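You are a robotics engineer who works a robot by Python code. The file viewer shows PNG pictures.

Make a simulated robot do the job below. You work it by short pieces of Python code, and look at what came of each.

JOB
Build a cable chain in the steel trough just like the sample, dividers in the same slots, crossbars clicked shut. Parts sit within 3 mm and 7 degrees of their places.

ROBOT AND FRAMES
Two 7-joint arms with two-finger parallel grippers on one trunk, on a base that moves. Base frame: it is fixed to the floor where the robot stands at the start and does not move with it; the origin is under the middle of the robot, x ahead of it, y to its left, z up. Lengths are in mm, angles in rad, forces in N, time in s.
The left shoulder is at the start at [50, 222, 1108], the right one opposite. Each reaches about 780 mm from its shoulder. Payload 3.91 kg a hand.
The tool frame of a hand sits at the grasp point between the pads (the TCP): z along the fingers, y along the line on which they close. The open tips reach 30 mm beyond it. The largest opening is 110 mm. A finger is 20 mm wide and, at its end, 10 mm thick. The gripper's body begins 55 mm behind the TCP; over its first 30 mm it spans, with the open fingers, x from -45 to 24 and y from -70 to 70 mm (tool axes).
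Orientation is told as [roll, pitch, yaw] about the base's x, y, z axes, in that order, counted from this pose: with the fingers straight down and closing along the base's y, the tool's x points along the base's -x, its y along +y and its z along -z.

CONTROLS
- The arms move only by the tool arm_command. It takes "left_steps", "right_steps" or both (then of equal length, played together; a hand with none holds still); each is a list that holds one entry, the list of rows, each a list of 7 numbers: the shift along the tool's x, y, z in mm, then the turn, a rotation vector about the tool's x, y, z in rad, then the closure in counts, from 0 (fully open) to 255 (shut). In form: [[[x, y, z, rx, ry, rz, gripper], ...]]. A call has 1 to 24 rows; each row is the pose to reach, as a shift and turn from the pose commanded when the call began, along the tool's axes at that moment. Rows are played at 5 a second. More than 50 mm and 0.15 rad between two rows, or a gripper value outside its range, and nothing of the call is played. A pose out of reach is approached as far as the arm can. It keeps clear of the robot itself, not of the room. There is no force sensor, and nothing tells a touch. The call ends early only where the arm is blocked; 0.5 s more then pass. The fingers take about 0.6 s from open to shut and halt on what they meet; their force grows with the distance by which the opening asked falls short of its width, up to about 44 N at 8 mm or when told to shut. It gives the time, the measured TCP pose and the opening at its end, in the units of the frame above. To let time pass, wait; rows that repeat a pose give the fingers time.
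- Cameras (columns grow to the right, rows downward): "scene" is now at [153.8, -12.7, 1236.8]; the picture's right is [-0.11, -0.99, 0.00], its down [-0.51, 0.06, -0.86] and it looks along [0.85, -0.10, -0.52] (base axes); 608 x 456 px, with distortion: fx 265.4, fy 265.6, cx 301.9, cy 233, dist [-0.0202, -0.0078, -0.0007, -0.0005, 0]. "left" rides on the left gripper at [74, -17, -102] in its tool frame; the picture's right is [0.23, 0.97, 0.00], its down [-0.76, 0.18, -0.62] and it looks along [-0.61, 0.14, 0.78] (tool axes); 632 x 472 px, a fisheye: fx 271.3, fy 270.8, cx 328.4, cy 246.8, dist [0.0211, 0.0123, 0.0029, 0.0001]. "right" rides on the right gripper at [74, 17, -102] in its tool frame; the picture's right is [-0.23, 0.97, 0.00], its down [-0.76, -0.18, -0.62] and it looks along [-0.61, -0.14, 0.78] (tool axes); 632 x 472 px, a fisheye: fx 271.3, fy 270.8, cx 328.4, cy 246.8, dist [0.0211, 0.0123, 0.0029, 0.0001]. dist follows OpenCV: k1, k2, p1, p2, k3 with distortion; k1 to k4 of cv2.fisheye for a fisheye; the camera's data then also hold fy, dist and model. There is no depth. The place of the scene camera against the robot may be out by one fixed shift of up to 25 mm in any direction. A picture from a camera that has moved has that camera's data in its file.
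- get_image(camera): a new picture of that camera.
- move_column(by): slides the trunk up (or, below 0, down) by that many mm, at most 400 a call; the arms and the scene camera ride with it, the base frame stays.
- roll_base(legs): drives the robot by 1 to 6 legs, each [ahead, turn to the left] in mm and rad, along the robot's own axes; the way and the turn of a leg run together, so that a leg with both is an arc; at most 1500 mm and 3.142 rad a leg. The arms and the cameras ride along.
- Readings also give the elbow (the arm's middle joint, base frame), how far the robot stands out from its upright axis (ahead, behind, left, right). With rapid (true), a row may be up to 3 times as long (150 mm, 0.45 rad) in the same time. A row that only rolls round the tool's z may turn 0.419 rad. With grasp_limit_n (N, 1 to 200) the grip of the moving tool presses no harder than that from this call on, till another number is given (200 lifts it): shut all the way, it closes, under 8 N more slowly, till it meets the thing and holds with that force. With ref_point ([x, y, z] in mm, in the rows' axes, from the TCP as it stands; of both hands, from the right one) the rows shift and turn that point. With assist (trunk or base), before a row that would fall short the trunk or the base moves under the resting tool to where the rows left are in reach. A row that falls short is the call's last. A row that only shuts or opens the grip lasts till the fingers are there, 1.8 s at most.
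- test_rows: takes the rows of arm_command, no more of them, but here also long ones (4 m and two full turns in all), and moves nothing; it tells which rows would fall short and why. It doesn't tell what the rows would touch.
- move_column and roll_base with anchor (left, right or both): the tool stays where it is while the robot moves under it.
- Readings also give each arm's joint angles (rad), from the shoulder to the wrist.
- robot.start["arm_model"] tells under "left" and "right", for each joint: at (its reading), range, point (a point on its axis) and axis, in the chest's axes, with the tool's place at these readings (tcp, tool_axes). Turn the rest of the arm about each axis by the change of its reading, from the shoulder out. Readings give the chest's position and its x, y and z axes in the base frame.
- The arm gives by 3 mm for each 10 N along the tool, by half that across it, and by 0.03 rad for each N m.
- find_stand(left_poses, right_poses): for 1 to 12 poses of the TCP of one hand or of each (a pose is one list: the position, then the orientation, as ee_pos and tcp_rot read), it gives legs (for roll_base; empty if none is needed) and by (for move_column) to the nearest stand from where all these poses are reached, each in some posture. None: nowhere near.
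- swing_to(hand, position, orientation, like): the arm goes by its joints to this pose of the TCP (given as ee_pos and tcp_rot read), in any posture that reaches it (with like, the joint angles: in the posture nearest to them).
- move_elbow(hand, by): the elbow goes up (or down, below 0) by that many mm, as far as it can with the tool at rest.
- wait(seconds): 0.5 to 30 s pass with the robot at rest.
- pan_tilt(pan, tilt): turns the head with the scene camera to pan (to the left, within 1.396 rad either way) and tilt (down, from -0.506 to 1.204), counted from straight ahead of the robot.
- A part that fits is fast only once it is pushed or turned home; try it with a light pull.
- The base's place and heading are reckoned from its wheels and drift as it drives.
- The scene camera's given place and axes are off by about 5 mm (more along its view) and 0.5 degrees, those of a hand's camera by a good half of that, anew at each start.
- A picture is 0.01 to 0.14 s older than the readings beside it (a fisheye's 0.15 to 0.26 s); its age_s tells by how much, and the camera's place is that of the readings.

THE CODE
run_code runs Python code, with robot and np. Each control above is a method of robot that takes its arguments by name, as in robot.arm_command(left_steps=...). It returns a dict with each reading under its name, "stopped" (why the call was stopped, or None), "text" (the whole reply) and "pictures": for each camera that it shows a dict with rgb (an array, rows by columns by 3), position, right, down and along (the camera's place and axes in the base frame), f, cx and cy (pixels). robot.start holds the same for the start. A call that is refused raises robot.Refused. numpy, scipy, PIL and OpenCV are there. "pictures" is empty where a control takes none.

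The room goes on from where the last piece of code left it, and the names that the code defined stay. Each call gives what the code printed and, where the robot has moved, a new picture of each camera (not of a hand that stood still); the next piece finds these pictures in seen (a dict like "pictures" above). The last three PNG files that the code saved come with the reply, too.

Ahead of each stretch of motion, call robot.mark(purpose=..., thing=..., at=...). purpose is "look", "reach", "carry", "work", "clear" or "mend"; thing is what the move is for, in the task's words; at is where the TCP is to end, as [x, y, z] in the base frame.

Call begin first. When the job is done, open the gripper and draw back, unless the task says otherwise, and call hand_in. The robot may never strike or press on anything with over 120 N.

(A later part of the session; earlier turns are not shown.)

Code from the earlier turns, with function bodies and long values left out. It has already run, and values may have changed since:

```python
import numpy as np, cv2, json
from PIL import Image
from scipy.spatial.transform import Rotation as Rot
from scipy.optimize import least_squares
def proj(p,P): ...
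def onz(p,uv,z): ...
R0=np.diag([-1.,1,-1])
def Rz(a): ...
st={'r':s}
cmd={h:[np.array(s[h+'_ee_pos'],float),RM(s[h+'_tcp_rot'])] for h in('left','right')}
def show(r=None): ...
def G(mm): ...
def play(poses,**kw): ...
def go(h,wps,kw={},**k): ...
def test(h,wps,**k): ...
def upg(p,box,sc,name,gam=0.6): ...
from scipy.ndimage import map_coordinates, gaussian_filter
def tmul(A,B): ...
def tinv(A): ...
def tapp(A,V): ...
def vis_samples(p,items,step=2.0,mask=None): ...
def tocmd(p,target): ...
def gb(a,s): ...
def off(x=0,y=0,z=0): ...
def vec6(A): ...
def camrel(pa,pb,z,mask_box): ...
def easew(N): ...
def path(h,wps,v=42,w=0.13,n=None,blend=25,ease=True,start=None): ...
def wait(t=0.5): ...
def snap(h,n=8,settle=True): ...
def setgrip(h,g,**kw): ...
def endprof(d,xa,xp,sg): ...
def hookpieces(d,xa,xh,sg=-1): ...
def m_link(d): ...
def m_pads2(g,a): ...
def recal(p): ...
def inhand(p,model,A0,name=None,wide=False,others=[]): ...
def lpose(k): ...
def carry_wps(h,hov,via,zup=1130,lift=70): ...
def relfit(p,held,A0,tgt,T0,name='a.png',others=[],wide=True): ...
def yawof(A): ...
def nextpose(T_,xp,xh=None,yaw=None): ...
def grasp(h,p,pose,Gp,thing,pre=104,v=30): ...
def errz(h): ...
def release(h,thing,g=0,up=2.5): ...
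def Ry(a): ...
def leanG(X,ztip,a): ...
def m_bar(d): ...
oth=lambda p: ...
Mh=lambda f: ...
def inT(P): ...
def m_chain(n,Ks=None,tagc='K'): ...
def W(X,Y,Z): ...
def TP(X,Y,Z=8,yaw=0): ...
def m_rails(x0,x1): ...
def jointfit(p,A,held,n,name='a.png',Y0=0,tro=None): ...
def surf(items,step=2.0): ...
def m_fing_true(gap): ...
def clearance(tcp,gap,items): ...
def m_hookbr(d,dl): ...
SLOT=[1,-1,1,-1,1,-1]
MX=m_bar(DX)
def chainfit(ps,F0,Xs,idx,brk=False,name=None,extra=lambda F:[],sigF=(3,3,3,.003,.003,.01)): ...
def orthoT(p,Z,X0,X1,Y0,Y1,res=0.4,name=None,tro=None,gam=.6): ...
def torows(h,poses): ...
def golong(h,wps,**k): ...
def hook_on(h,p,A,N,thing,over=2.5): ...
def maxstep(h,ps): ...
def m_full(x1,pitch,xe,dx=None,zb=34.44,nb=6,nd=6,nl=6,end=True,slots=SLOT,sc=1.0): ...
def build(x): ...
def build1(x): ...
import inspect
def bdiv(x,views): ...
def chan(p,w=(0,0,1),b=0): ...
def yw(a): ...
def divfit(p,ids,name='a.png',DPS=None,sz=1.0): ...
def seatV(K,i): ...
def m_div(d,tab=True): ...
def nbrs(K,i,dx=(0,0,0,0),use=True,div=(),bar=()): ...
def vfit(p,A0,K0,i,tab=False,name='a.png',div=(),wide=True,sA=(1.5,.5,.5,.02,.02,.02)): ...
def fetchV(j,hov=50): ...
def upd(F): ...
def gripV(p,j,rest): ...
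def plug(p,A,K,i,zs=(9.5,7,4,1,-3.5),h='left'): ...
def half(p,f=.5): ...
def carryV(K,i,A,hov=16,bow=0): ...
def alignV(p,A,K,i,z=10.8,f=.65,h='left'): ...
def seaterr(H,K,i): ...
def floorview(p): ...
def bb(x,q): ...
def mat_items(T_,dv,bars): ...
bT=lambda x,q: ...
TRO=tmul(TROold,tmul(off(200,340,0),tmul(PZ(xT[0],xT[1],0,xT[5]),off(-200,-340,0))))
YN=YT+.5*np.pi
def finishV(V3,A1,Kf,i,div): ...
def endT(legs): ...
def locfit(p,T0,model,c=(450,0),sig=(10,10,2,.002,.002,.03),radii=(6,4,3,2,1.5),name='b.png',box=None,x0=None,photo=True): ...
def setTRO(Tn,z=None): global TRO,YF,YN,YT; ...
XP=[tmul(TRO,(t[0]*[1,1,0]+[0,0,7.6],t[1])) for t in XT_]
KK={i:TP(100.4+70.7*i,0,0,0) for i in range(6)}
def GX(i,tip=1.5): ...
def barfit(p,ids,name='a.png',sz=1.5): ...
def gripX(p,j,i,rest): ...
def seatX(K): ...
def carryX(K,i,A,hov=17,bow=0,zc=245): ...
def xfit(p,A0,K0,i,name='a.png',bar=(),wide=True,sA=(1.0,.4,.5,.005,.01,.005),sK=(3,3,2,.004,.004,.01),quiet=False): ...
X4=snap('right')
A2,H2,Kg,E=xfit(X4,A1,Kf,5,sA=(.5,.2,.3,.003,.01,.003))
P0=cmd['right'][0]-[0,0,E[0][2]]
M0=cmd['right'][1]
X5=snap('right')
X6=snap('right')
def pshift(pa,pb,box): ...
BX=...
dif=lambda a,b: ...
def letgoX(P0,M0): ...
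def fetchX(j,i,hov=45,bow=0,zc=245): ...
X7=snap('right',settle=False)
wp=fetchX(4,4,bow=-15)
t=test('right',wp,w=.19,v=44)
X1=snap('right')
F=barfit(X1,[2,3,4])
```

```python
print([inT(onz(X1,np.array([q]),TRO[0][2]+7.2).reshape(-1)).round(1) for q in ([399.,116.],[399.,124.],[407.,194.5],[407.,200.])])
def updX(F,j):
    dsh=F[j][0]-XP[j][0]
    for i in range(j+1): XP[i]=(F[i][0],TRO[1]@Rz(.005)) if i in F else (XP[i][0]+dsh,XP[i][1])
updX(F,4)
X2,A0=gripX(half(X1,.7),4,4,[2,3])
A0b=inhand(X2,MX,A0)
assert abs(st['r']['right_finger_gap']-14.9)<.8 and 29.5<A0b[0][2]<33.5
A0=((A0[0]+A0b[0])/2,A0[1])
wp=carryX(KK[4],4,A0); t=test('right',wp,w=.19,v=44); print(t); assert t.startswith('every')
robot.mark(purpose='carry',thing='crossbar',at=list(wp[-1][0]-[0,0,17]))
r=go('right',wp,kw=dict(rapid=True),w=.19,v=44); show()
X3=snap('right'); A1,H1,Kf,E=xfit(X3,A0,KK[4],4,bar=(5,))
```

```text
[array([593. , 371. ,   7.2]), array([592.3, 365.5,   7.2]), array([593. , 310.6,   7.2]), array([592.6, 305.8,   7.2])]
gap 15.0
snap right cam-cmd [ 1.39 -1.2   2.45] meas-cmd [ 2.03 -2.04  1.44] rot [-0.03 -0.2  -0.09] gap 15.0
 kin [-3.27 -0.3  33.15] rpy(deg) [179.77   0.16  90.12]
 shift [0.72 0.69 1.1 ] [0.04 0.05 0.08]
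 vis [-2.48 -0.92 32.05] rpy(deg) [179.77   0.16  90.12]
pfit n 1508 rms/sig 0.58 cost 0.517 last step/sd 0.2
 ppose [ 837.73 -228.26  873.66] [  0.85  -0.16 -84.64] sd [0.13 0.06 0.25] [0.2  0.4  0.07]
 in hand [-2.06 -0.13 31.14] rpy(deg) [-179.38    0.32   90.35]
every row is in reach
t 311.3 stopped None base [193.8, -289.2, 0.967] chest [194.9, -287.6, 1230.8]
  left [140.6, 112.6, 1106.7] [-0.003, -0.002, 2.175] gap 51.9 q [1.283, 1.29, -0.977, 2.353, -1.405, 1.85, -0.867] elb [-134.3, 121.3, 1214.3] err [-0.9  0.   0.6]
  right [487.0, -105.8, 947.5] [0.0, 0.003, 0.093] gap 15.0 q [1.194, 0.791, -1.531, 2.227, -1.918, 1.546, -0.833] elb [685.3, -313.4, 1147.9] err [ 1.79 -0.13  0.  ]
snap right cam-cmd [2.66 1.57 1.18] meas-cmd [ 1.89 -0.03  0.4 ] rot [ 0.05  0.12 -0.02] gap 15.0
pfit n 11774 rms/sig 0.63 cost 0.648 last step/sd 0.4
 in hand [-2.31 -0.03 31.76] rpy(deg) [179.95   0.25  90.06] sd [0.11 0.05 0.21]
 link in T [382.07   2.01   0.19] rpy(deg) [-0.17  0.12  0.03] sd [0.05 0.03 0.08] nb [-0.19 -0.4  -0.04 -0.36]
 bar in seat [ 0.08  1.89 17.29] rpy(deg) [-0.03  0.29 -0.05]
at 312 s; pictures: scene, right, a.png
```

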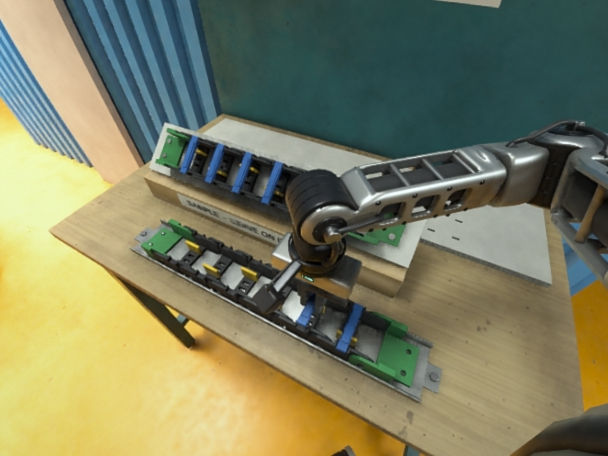

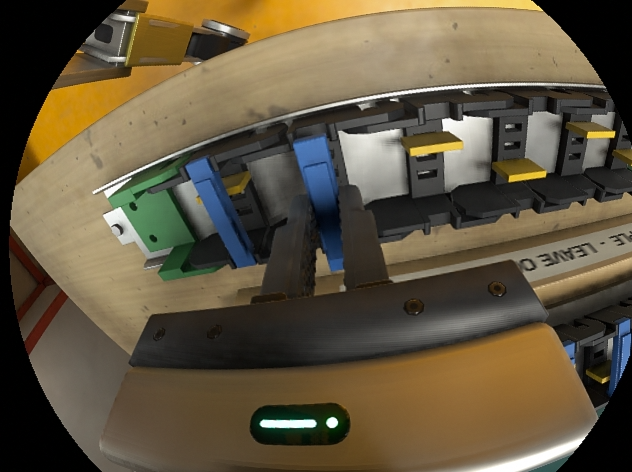

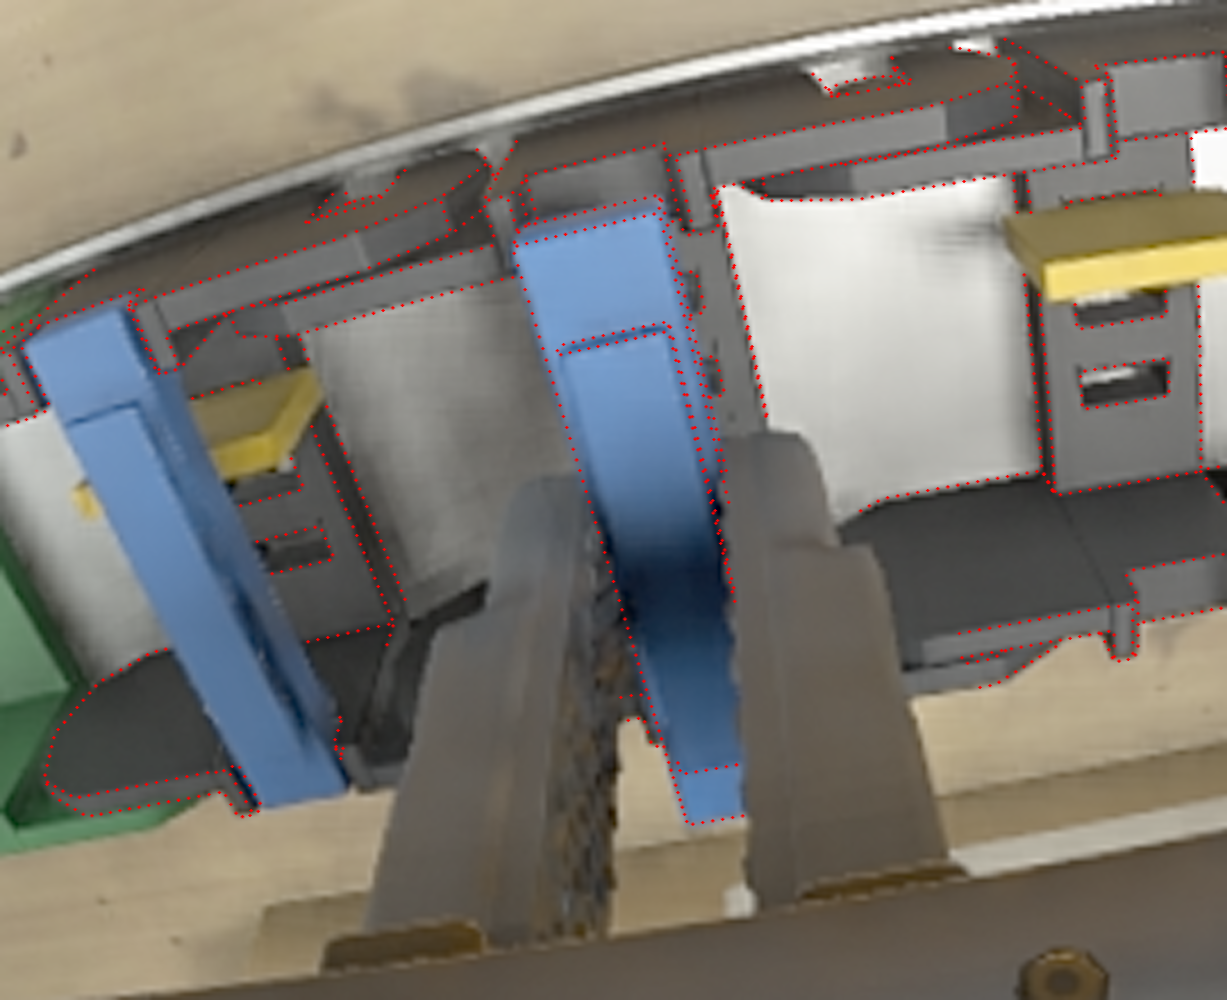

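```python
def edgeshift(pa,pb,items,tag):
    sm=vis_samples(pa,items,1.0); return sm
def lowerX(X3,A1,Kf,i,bar):
    tg=tocmd(half(X3,.7),tmul(seatX(Kf),tinv(A1)))
    r=play({'right':[(tg[0]+[0,0,z],tg[1],255) for z in (13,10.5,8,5,2)]}); assert not r['stopped']
    X4=snap('right'); A2,H2,Kg,E=xfit(X4,A1,Kf,i,bar=bar,sA=(.5,.2,.3,.003,.01,.003),name='b.png')
    return X4,A2,Kg,E
def clickX(X4,A2,Kg,E,i,bar,deep=-10):
    assert abs(E[0][0])<1.1 and abs(E[0][1])<1.1 and E[0][2]<4.2
    P0=cmd['right'][0]-[0,0,min(E[0][2],3)]-TRO[1]@np.r_[E[0][:2]*.6,0]; M0=cmd['right'][1]
    robot.mark(purpose='work',thing='crossbar',at=list(P0))
    r=play({'right':[(P0+[0,0,z],M0,255) for z in (-2,-6,deep)]}); print('errz',errz('right'))
    X5=snap('right'); A3,H3,Kh,E5=xfit(X5,A2,Kg,i,bar=bar,sA=(.3,.2,.4,.003,.01,.003),name=None)
    assert E5[0][2]<1.0
    r=play({'right':[(P0+[0,0,z],M0,255) for z in (-3,1.5)]})
    X6=snap('right')
    def boxof(P,r=9): u=proj(X5,tapp(Kh,np.array([P],float))).reshape(-1); return (int(u[0]-r),int(u[1]-r),int(u[0]+r),int(u[1]+r))
    sg=1 if i==0 else -1
    for k,P in {'own lug -':(-11,-35,42.8),'own lug +':(11,-35,42.8),'own plate':(-45,-40,42.6),'neighbour lug':(sg*60,-35,42.8),'neighbour divider':(sg*56,-14*SLOT[i],33.6)}.items():
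        print(' ',k,'lowered->pressed',pshift(X4,X5,boxof(P)),' pressed->pulled',pshift(X5,X6,boxof(P)))
    Image.fromarray(cv2.resize(np.hstack([dif(X4,X5),dif(X6,X5)]).astype(np.uint8),None,fx=2.8,fy=2.8,interpolation=cv2.INTER_CUBIC)).save('a.png')
    KK[i]=Kh; return P0,M0,X5,X6
X4,A2,Kg,E=lowerX(X3,A1,Kf,4,(5,))
P0,M0,X5,X6=clickX(X4,A2,Kg,E,4,(5,))
```

```text
snap right cam-cmd [3.28 0.62 2.07] meas-cmd [ 2.59 -2.04  2.75] rot [ 0.1  -0.59 -0.14] gap 15.0
pfit n 12478 rms/sig 0.62 cost 0.637 last step/sd 0.5
 in hand [-2.45  0.03 31.93] rpy(deg) [179.81   0.31  89.83] sd [0.1  0.05 0.18]
 link in T [383.53   1.81  -0.35] rpy(deg) [-0.15  0.17 -0.01] sd [0.05 0.03 0.06] nb [-0.18 -0.38 -0.04 -0.31]
 bar in seat [-0.19  1.96  4.26] rpy(deg) [ 0.83 -0.01  0.15]
Traceback (most recent call last):
  File "code154", line 24, in <module>
    P0,M0,X5,X6=clickX(X4,A2,Kg,E,4,(5,))
                ~~~~~~^^^^^^^^^^^^^^^^^^^
  File "code154", line 9, in clickX
    assert abs(E[0][0])<1.1 and abs(E[0][1])<1.1 and E[0][2]<4.2
           ^^^^^^^^^^^^^^^^^^^^^^^^^^^^^^^^^^^^^^^^^^^^^^^^^^^^^
AssertionError
at 314 s; pictures: scene, right, b.png
```

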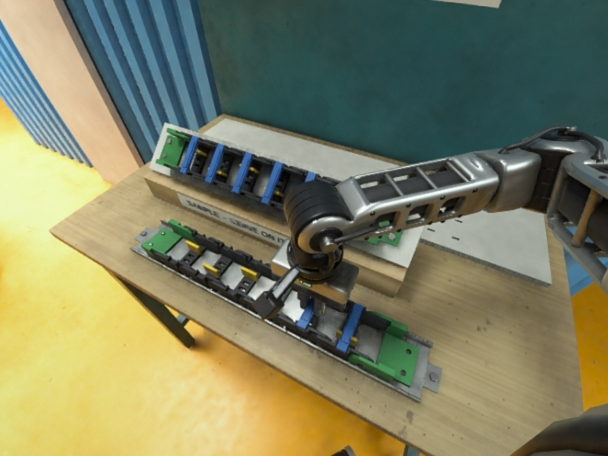

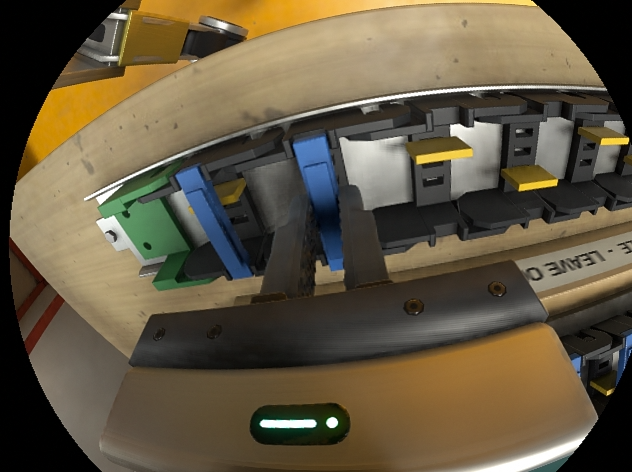

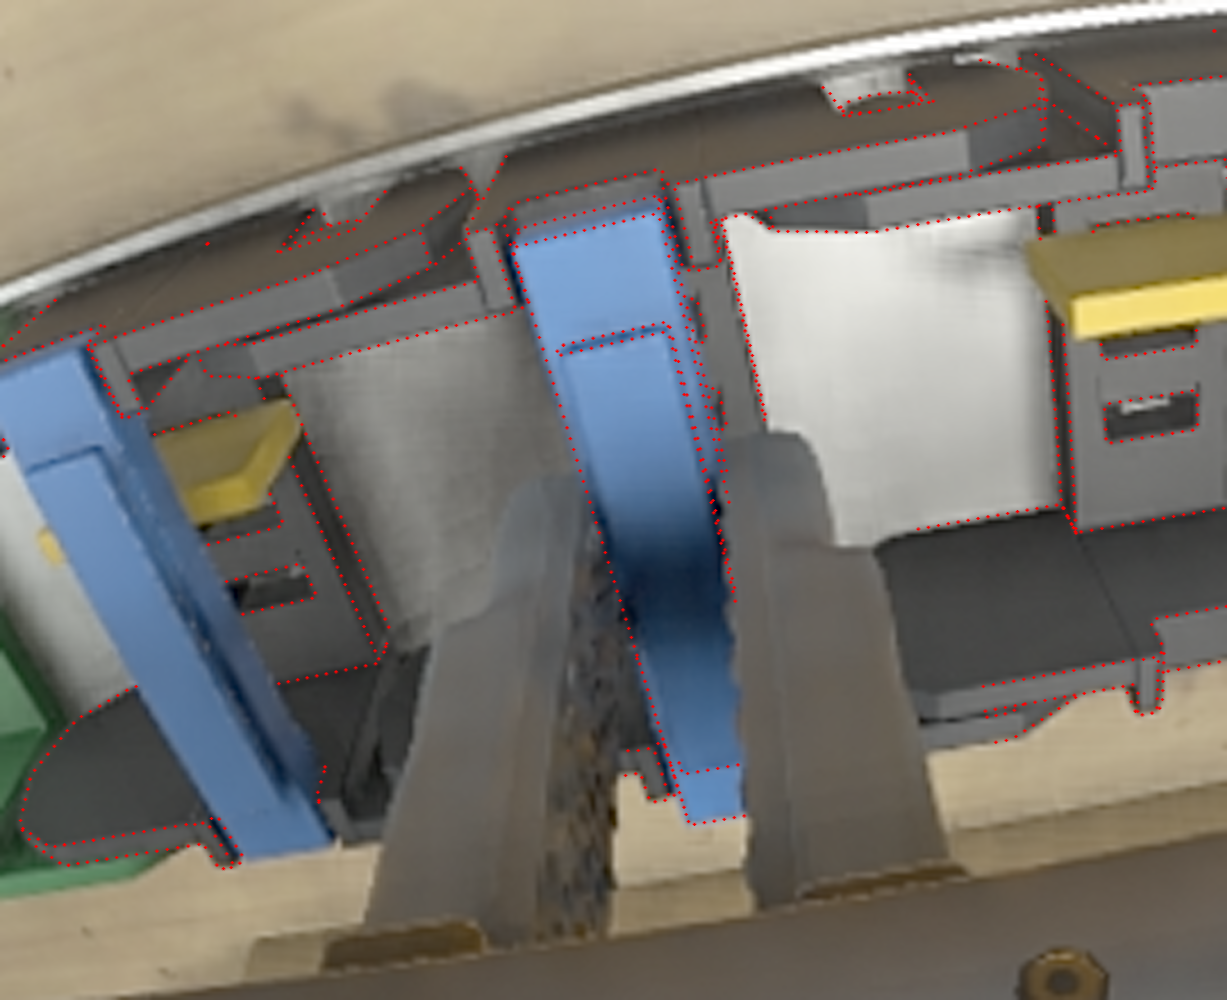

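```python
p,M=cmd['right']; d=-TRO[1]@np.r_[E[0][:2],0]
robot.mark(purpose='mend',thing='crossbar',at=list(p+d))
r=play({'right':[(p+[0,0,3.5],M,255),(p+d+[0,0,3.8],M,255)]})
X3=snap('right'); A1,H1,Kf,E=xfit(X3,A2,Kg,4,bar=(5,),sA=(.5,.2,.3,.003,.01,.003))
```

```text
snap right cam-cmd [3.59 1.07 0.99] meas-cmd [ 2.32 -1.58  0.45] rot [-0.04 -0.04 -0.15] gap 15.0
pfit n 12213 rms/sig 0.62 cost 0.637 last step/sd 0.4
 in hand [-2.37  0.1  31.87] rpy(deg) [179.86   0.38  89.78] sd [0.09 0.05 0.17]
 link in T [382.74   1.25   0.24] rpy(deg) [-0.24  0.17 -0.01] sd [0.05 0.03 0.07] nb [-0.35 -0.25 -0.04 -0.22]
 bar in seat [0.31 0.17 5.81] rpy(deg) [ 0.31 -0.02  0.18]
at 315 s; pictures: scene, a.png
```

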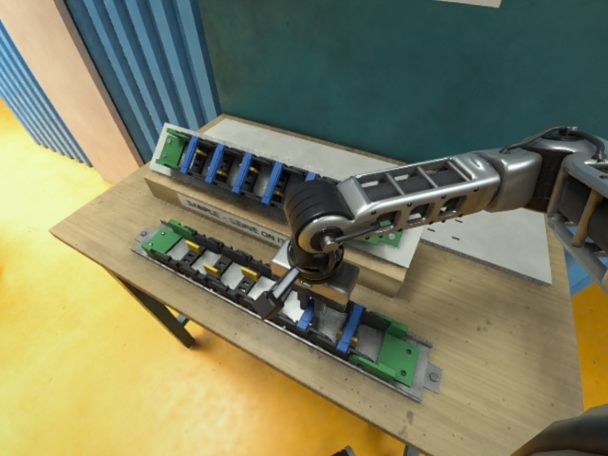

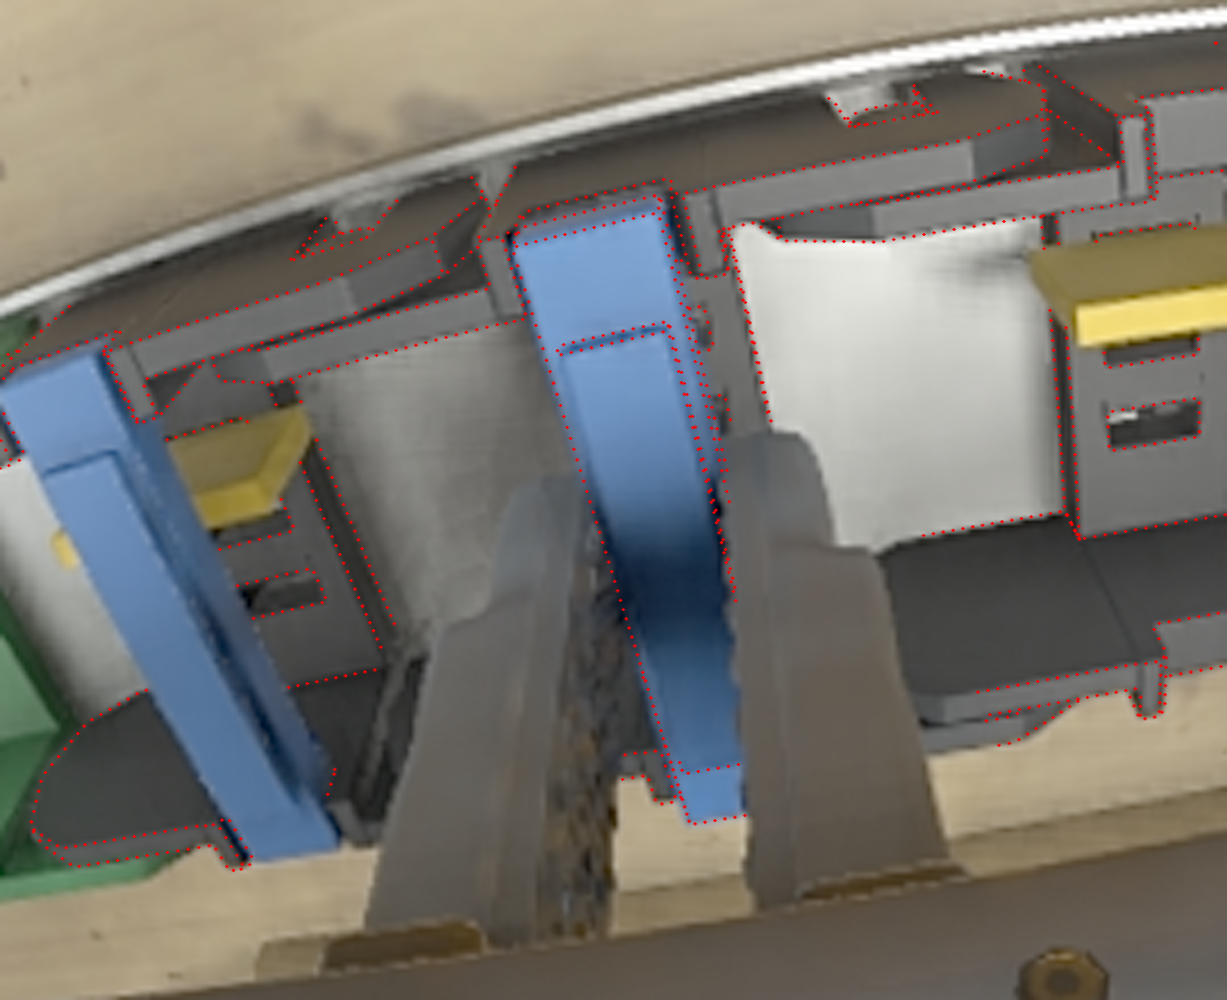

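```python
def sinkX(X3,A1,Kf,E,i,bar,f=1.0):
    p,M=cmd['right']; Pq=p-TRO[1]@(E[0]*[f,f,1])
    robot.mark(purpose='carry',thing='crossbar',at=list(Pq))
    r=play({'right':[(Pq+[0,0,z],M,255) for z in (min(5.2,E[0][2]),3.2,1.5)]}); assert not r['stopped']
    X4=snap('right'); A2,H2,Kg,E=xfit(X4,A1,Kf,i,bar=bar,sA=(.5,.2,.3,.003,.01,.003),name='b.png')
    return X4,A2,Kg,E
X4,A2,Kg,E=sinkX(X3,A1,Kf,E,4,(5,))
assert E[0][2]<3
P0,M0,X5,X6=clickX(X4,A2,Kg,E,4,(5,))
```

```text
snap right cam-cmd [ 3.45 -0.37  1.18] meas-cmd [ 2.02 -1.97 -1.04] rot [-0.11 -0.04 -0.14] gap 15.0
pfit n 12366 rms/sig 0.60 cost 0.611 last step/sd 0.6
 in hand [-2.48  0.1  32.01] rpy(deg) [179.72   0.44  89.71] sd [0.1  0.05 0.18]
 link in T [383.88   1.05  -0.03] rpy(deg) [-0.27  0.15 -0.05] sd [0.05 0.03 0.06] nb [-0.33 -0.21 -0.02 -0.11]
 bar in seat [-0.18 -0.    0.97] rpy(deg) [ 0.48 -0.02  0.3 ]
errz 10.73226912314567
snap right cam-cmd [3.84 0.35 9.83] meas-cmd [ 1.   -0.46 10.73] rot [ 0.31  0.01 -0.11] gap 15.0
pfit n 12499 rms/sig 0.62 cost 0.635 last step/sd 0.6
 in hand [-2.6   0.09 32.2 ] rpy(deg) [179.59   0.52  89.62] sd [0.12 0.05 0.2 ]
 link in T [382.52   0.59   0.43] rpy(deg) [-0.2   0.14  0.01] sd [0.05 0.03 0.06] nb [-0.01  0.17  0.38  0.27]
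 bar in seat [-0.07  0.42 -0.44] rpy(deg) [0.53 0.49 0.38]
snap right cam-cmd [4.45 0.31 0.78] meas-cmd [ 2.   -0.16 -0.57] rot [-0.04 -0.06 -0.07] gap 15.0
  own lug - lowered->pressed [-0.03 -0.01]  pressed->pulled [-0.    0.01]
  own lug + lowered->pressed [-0.05  0.26]  pressed->pulled [0.03 0.01]
  own plate lowered->pressed [0.   0.31]  pressed->pulled [ 0.05 -0.77]
  neighbour lug lowered->pressed [0.11 0.41]  pressed->pulled [-1.07 -0.59]
  neighbour divider lowered->pressed [-0.02  0.67]  pressed->pulled [-0.57 -0.83]
at 319 s; pictures: scene, right, b.png, a.png
```

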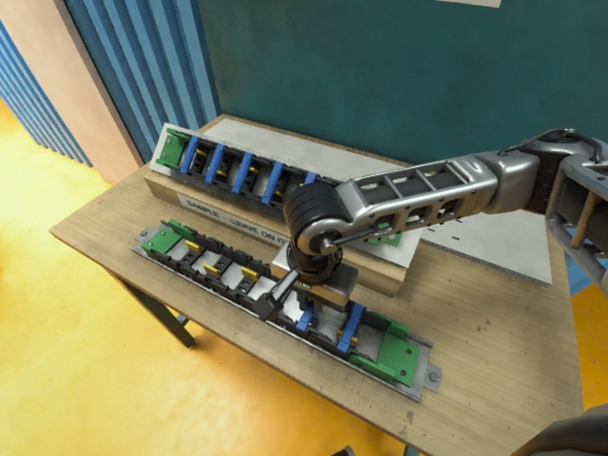

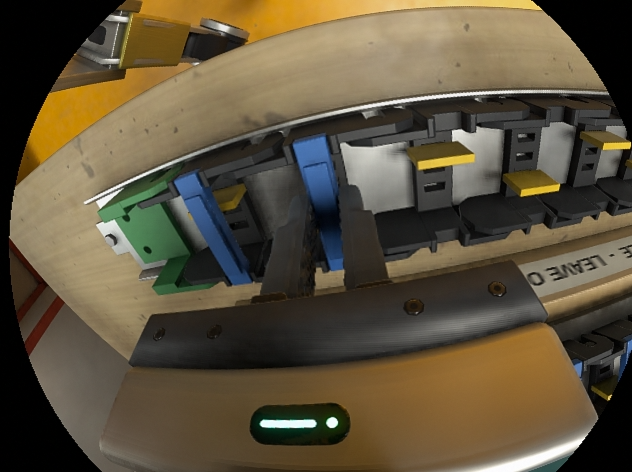

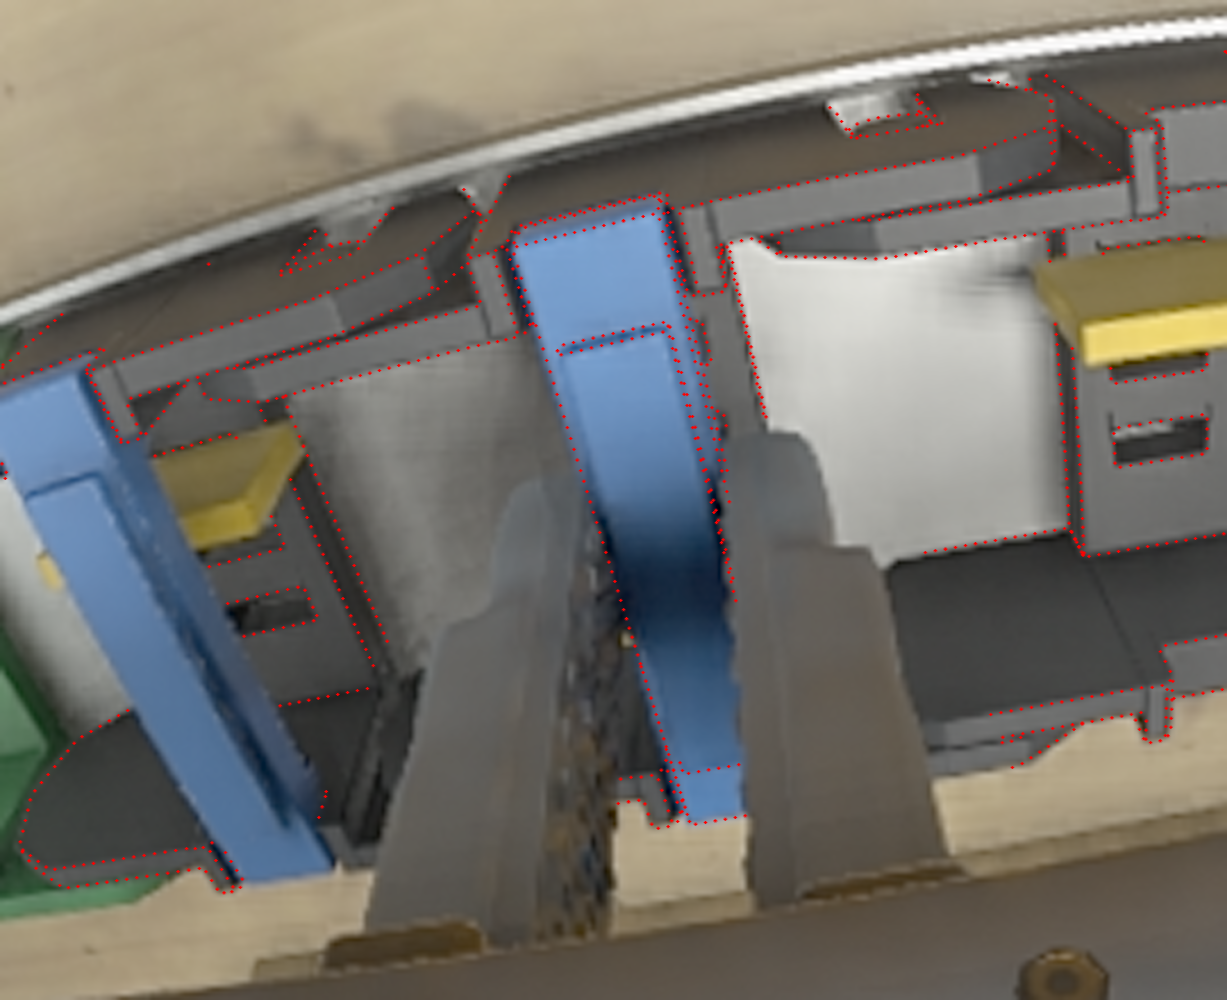

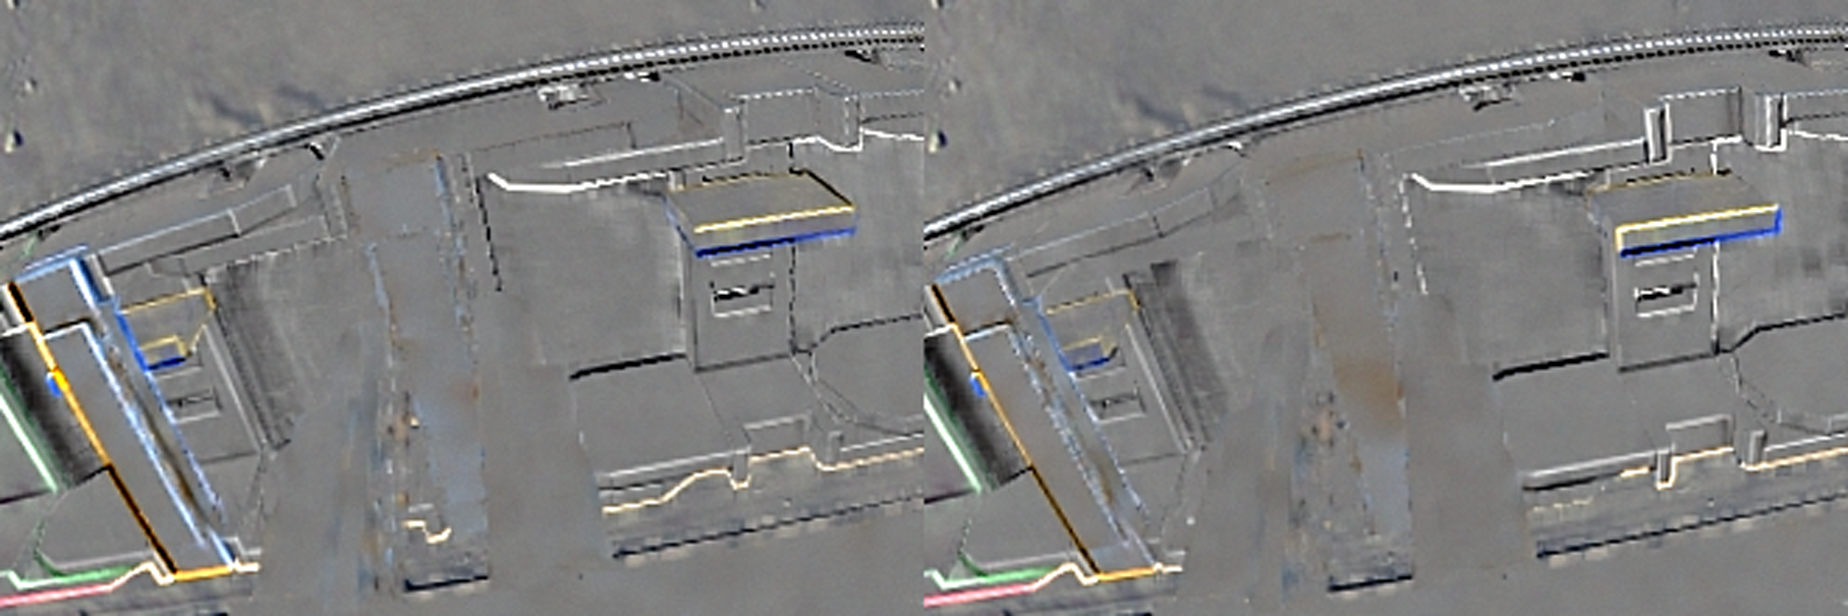

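```python
def nextX(i_done,j,i,bar):
    global X1,X2,X3,A0,A1,Kf,E
    letgoX(P0,M0)
    X7=snap('right',settle=False); A4,H4,Kh,E7=xfit(X7,tmul(tinv(X7['tcp']),seatX(KK[i_done])),KK[i_done],i_done,bar=[b for b in bar if b!=i_done],sA=(1,1,1,.01,.01,.01),name='c.png')
    assert np.abs(E7[0]).max()<1.2
    KK[i_done]=Kh; KK[i]=(tapp(Kh,[-70.8,0,0]),TRO[1])
    wp=fetchX(j,i); t=test('right',wp,w=.19,v=44); print(t); assert t.startswith('every')
    robot.mark(purpose='reach',thing='crossbar',at=list(tmul(XP[j],GX(i))[0]))
    r=go('right',wp,kw=dict(rapid=True),w=.19,v=44); assert not r['stopped']; print('elbow',r['right_elbow'],r['right_joint angles'])
    X1=snap('right'); ids=list(range(max(0,j-2),j+1)); F=barfit(X1,ids,name='b.png',sz=1.0); updX(F,j)
    return ids
def bringX(j,i,ids,bar):
    global X2,X3,A0,A1,Kf,E
    X2,A0=gripX(half(X1,.7),j,i,ids[:-1])
    A0b=inhand(X2,MX,A0)
    assert abs(st['r']['right_finger_gap']-14.9)<.8 and 29.5<A0b[0][2]<33.5
    A0=((A0[0]+A0b[0])/2,A0[1])
    Kt=(KK[i][0]-TRO[1]@[0,1.8,0],KK[i][1])
    wp=carryX(Kt,i,A0,hov=15); t=test('right',wp,w=.19,v=44); print(t); assert t.startswith('every')
    robot.mark(purpose='carry',thing='crossbar',at=list(wp[-1][0]-[0,0,15]))
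    r=go('right',wp,kw=dict(rapid=True),w=.19,v=44); assert not r['stopped']; print('elbow',r['right_elbow'],r['right_joint angles'])
    X3=snap('right'); A1,H1,Kf,E=xfit(X3,A0,KK[i],i,bar=bar)
ids=nextX(4,3,3,(4,5))
```

```text
snap right cam-cmd [3.05 1.15 1.57] meas-cmd [2.4  0.24 0.53] rot [-0.16 -0.13 -0.08] gap 29.7
pfit n 13228 rms/sig 0.61 cost 0.610 last step/sd 0.3
 in hand [-2.46 -0.14 30.21] rpy(deg) [-179.87    1.1    89.9 ] sd [0.11 0.05 0.21]
 link in T [382.23   1.04   0.46] rpy(deg) [-0.22  0.06  0.  ] sd [0.05 0.03 0.06] nb [0.1  0.18 0.13 0.34]
 bar in seat [ 0.05  0.23 -0.21] rpy(deg) [0.09 0.69 0.13]
every row is in reach
elbow [698.1, -425.2, 1182.0] [1.185, 1.185, -1.347, 1.375, -1.682, 1.41, 1.049]
snap right cam-cmd [ 1.13 -0.3  -0.91] meas-cmd [ 1.95 -2.17 -1.55] rot [0.1  0.14 0.02] gap 41.8
n 789 med|e| 0.29 inl 0.82
pfit n 4907 rms/sig 0.58 cost 0.493 last step/sd 0.1
[ 0.44 -0.15 -0.4 ] [0.29 0.29 0.17] [[ 0.3   0.26  0.  ]
 [-0.37 -0.18 -0.  ]
 [ 0.08 -0.07 -0.  ]]
1 [372.88 337.87   6.65] rpy(deg) [0.   0.   0.37]
2 [427.55 337.99   6.65] rpy(deg) [0.  0.  0.2]
3 [482.6  338.19   6.65] rpy(deg) [0.   0.   0.25]
at 325 s; pictures: scene, right, c.png, b.png
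```

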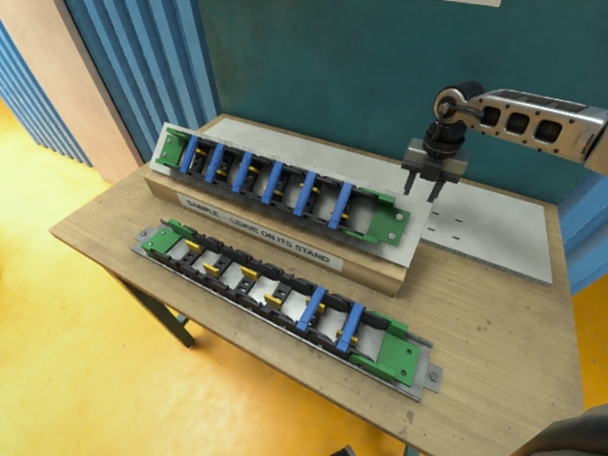

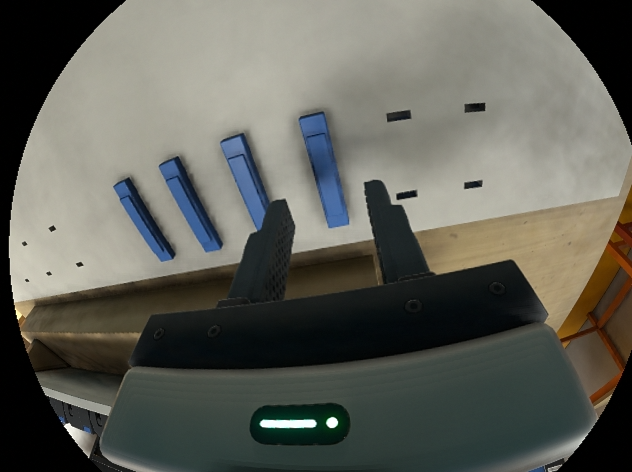

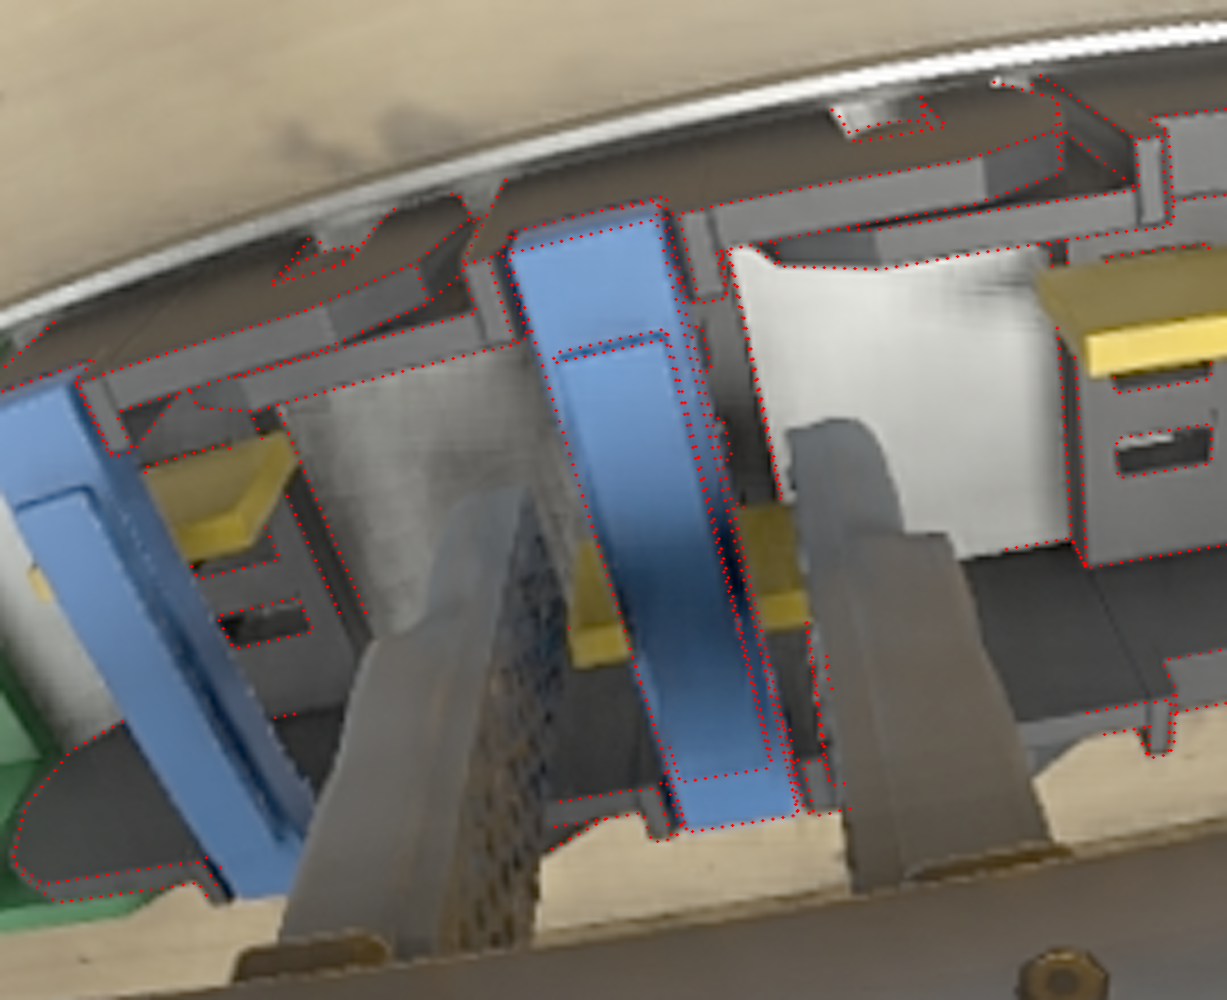

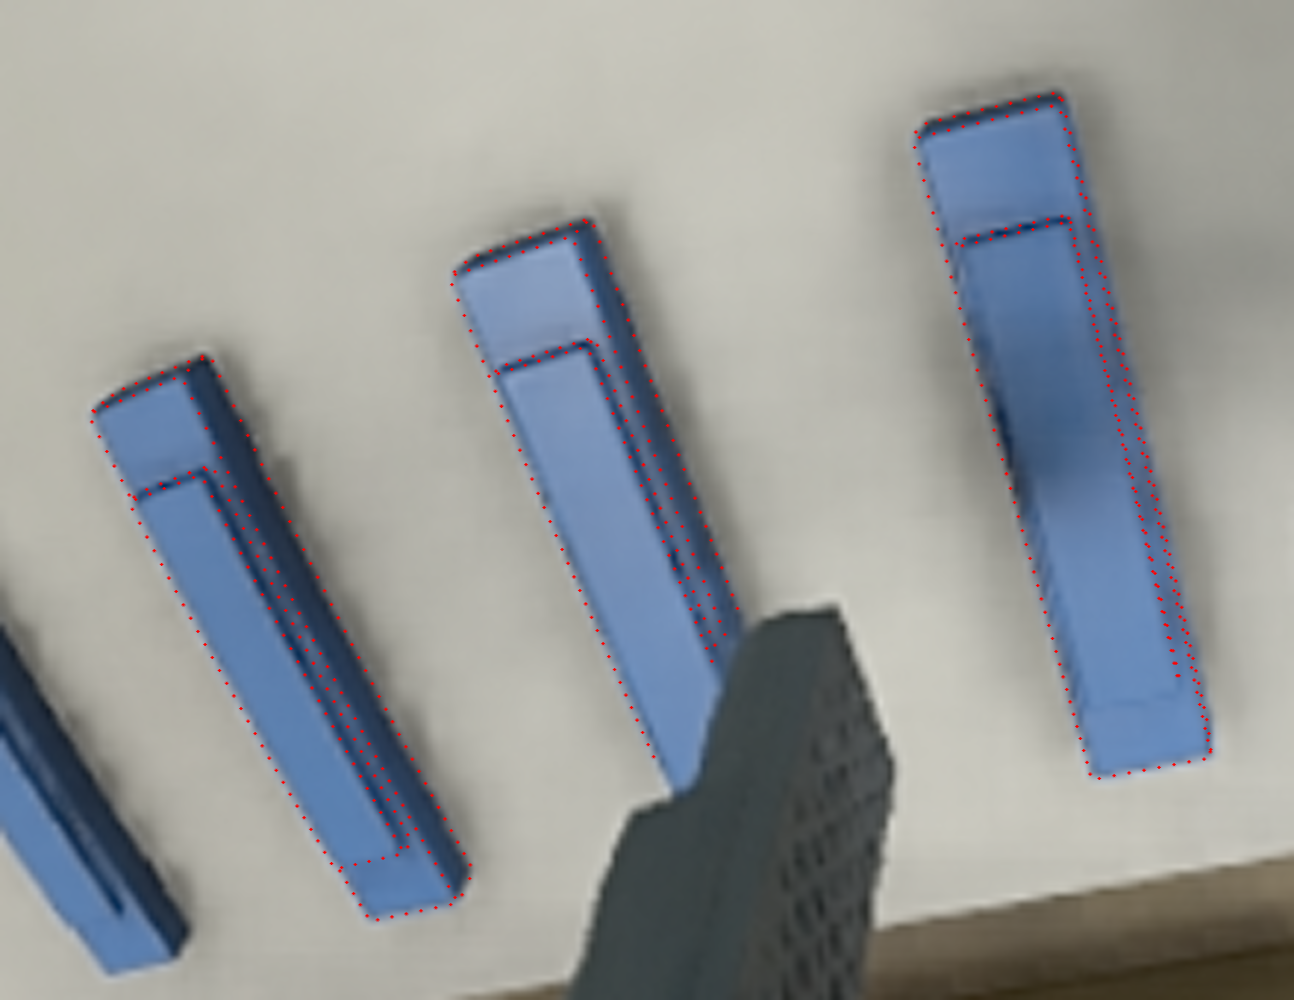

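```python
def GX(i,tip=2.2): return (np.array([0,2.*SLOT[i],30+tip]),Rz(1.5*np.pi)@R0)
bringX(3,3,ids,(4,5))
```

```text
gap 14.4
snap right cam-cmd [1.85 0.06 0.55] meas-cmd [ 2.05 -0.4  -0.51] rot [-0.1  -0.07  0.09] gap 14.4
 kin [ 0.95  0.48 33.09] rpy(deg) [179.81  -0.22  90.06]
 shift [ 0.08 -0.15  1.23] [0.04 0.05 0.07]
 vis [ 1.02  0.64 31.86] rpy(deg) [179.81  -0.22  90.06]
pfit n 1563 rms/sig 0.64 cost 0.617 last step/sd 0.6
 ppose [ 832.08 -173.03  873.43] [  0.82  -1.68 -84.68] sd [0.12 0.06 0.25] [0.2  0.44 0.07]
 in hand [ 1.48 -0.1  30.91] rpy(deg) [-179.37    1.47   90.33]
every row is in reach
elbow [670.1, -252.6, 1152.3] [1.267, 0.583, -1.539, 1.965, -1.859, 1.545, -0.881]
snap right cam-cmd [ 2.63 -0.07  1.35] meas-cmd [ 0.87 -0.19  0.13] rot [ 0.02 -0.19 -0.39] gap 14.4
pfit n 11759 rms/sig 0.63 cost 0.681 last step/sd 0.5
 in hand [ 1.25 -0.12 31.44] rpy(deg) [179.99   0.14  90.06] sd [0.11 0.05 0.21]
 link in T [312.48   1.     0.  ] rpy(deg) [-0.13  0.16  0.02] sd [0.05 0.04 0.08] nb [-0.54 -0.29  0.03 -0.32]
 bar in seat [-0.84 -0.04 16.2 ] rpy(deg) [ 0.34 -0.02 -0.47]
at 331 s; pictures: scene, right, a.png
```

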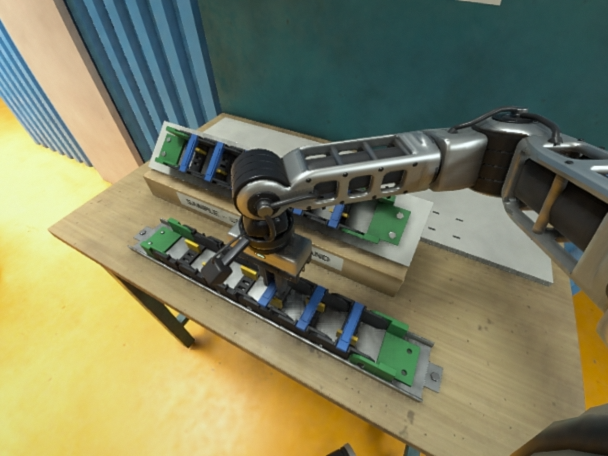

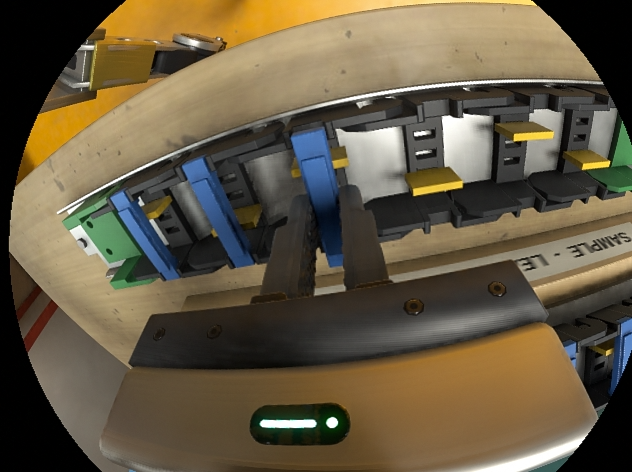

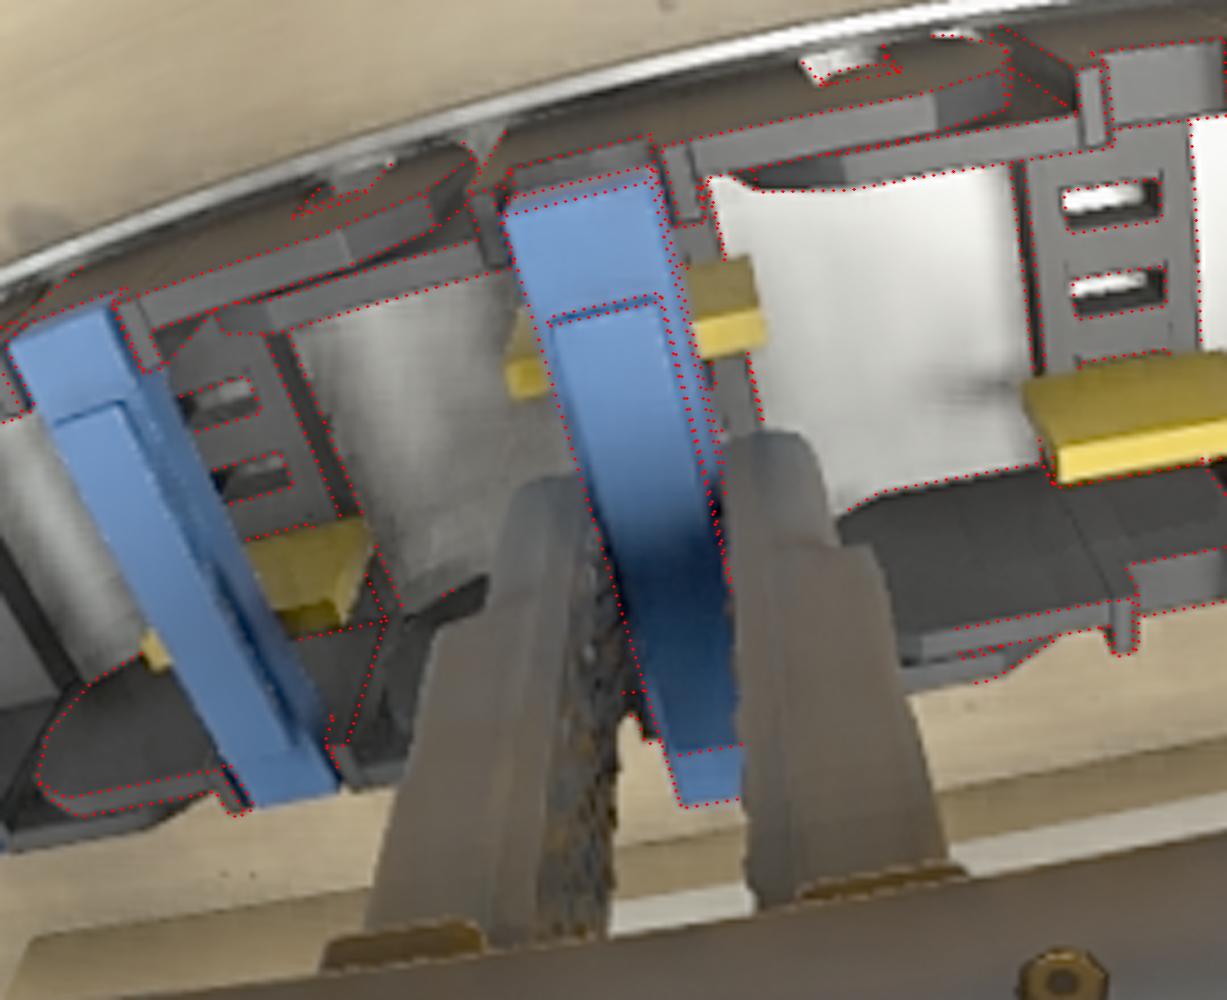

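```python
def downX(X3,A1,Kf,E,i,bar,zs):
    tg=tocmd(X3,tmul(seatX(Kf),tinv(A1))); M=tg[1]
    dr=Rot.from_matrix(M@cmd['right'][1].T).as_rotvec(); M=Rot.from_rotvec(dr*[.4,.4,.8]).as_matrix()@cmd['right'][1]
    r=play({'right':[(tg[0]+[0,0,z],M,255) for z in zs]}); assert not r['stopped']
    X4=snap('right'); A2,H2,Kg,E=xfit(X4,A1,Kf,i,bar=bar,sA=(.5,.2,.3,.003,.01,.003),name='b.png')
    return X4,A2,Kg,E
src=inspect.getsource(clickX).replace('(-3,1.5)','(-3,2.3)').replace("'own plate':(-45,-40,42.6),","'own far lug':(11,40,42.8),")
exec(src)
def placeX(i,bar):
    global X4,A2,Kg,E,P0,M0,X5,X6
    if abs(E[0][1])<1.0:
        X4,A2,Kg,E=downX(X3,A1,Kf,E,i,bar,(12.5,10,7.5,4.5,1.8))
    else:
        X4,A2,Kg,E=downX(X3,A1,Kf,E,i,bar,(12,9.5,6.8)); assert np.abs(E[0][:2]).max()<1.5
        X4,A2,Kg,E=sinkX(X4,A2,Kg,E,i,bar)
    assert E[0][2]<3.2
    P0,M0,X5,X6=clickX(X4,A2,Kg,E,i,bar)
placeX(3,(4,5))
```

```text
snap right cam-cmd [2.41 0.81 0.94] meas-cmd [ 1.9  -0.81  0.85] rot [-0.04 -0.29 -0.37] gap 14.4
pfit n 12445 rms/sig 0.63 cost 0.677 last step/sd 0.4
 in hand [ 1.2   0.01 31.59] rpy(deg) [179.98   0.18  89.78] sd [0.09 0.05 0.18]
 link in T [312.49   1.19   0.67] rpy(deg) [-0.1   0.18 -0.09] sd [0.05 0.04 0.06] nb [-0.3  -0.35  0.33 -0.31]
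 bar in seat [-0.2   0.45  1.13] rpy(deg) [ 0.27 -0.06  0.32]
errz 9.576594306478114
snap right cam-cmd [ 1.93 -0.56 10.64] meas-cmd [ 2.76 -1.17  9.58] rot [-0.13 -0.26 -0.34] gap 14.4
pfit n 12469 rms/sig 0.63 cost 0.675 last step/sd 0.6
 in hand [ 1.01  0.04 31.84] rpy(deg) [179.82   0.23  89.58] sd [0.11 0.05 0.21]
 link in T [313.38   1.22   0.18] rpy(deg) [-0.11  0.11  0.01] sd [0.05 0.04 0.06] nb [-0.1  -0.47  0.5  -0.43]
 bar in seat [-0.02  0.42 -0.55] rpy(deg) [ 0.4  -0.02  0.45]
snap right cam-cmd [2.91 0.25 0.56] meas-cmd [1.56 0.53 0.38] rot [ 0.02 -0.26 -0.28] gap 14.4
  own lug - lowered->pressed [0.27 0.75]  pressed->pulled [-0.   -0.03]
  own lug + lowered->pressed [0.03 0.56]  pressed->pulled [-0.01  0.  ]
  own far lug lowered->pressed [0.1  1.29]  pressed->pulled [ 0.01 -0.02]
  neighbour lug lowered->pressed [0.75 0.7 ]  pressed->pulled [-0.24 -1.61]
  neighbour divider lowered->pressed [0.68 1.28]  pressed->pulled [-0.73 -2.57]
at 336 s; pictures: scene, right, b.png, a.png
```

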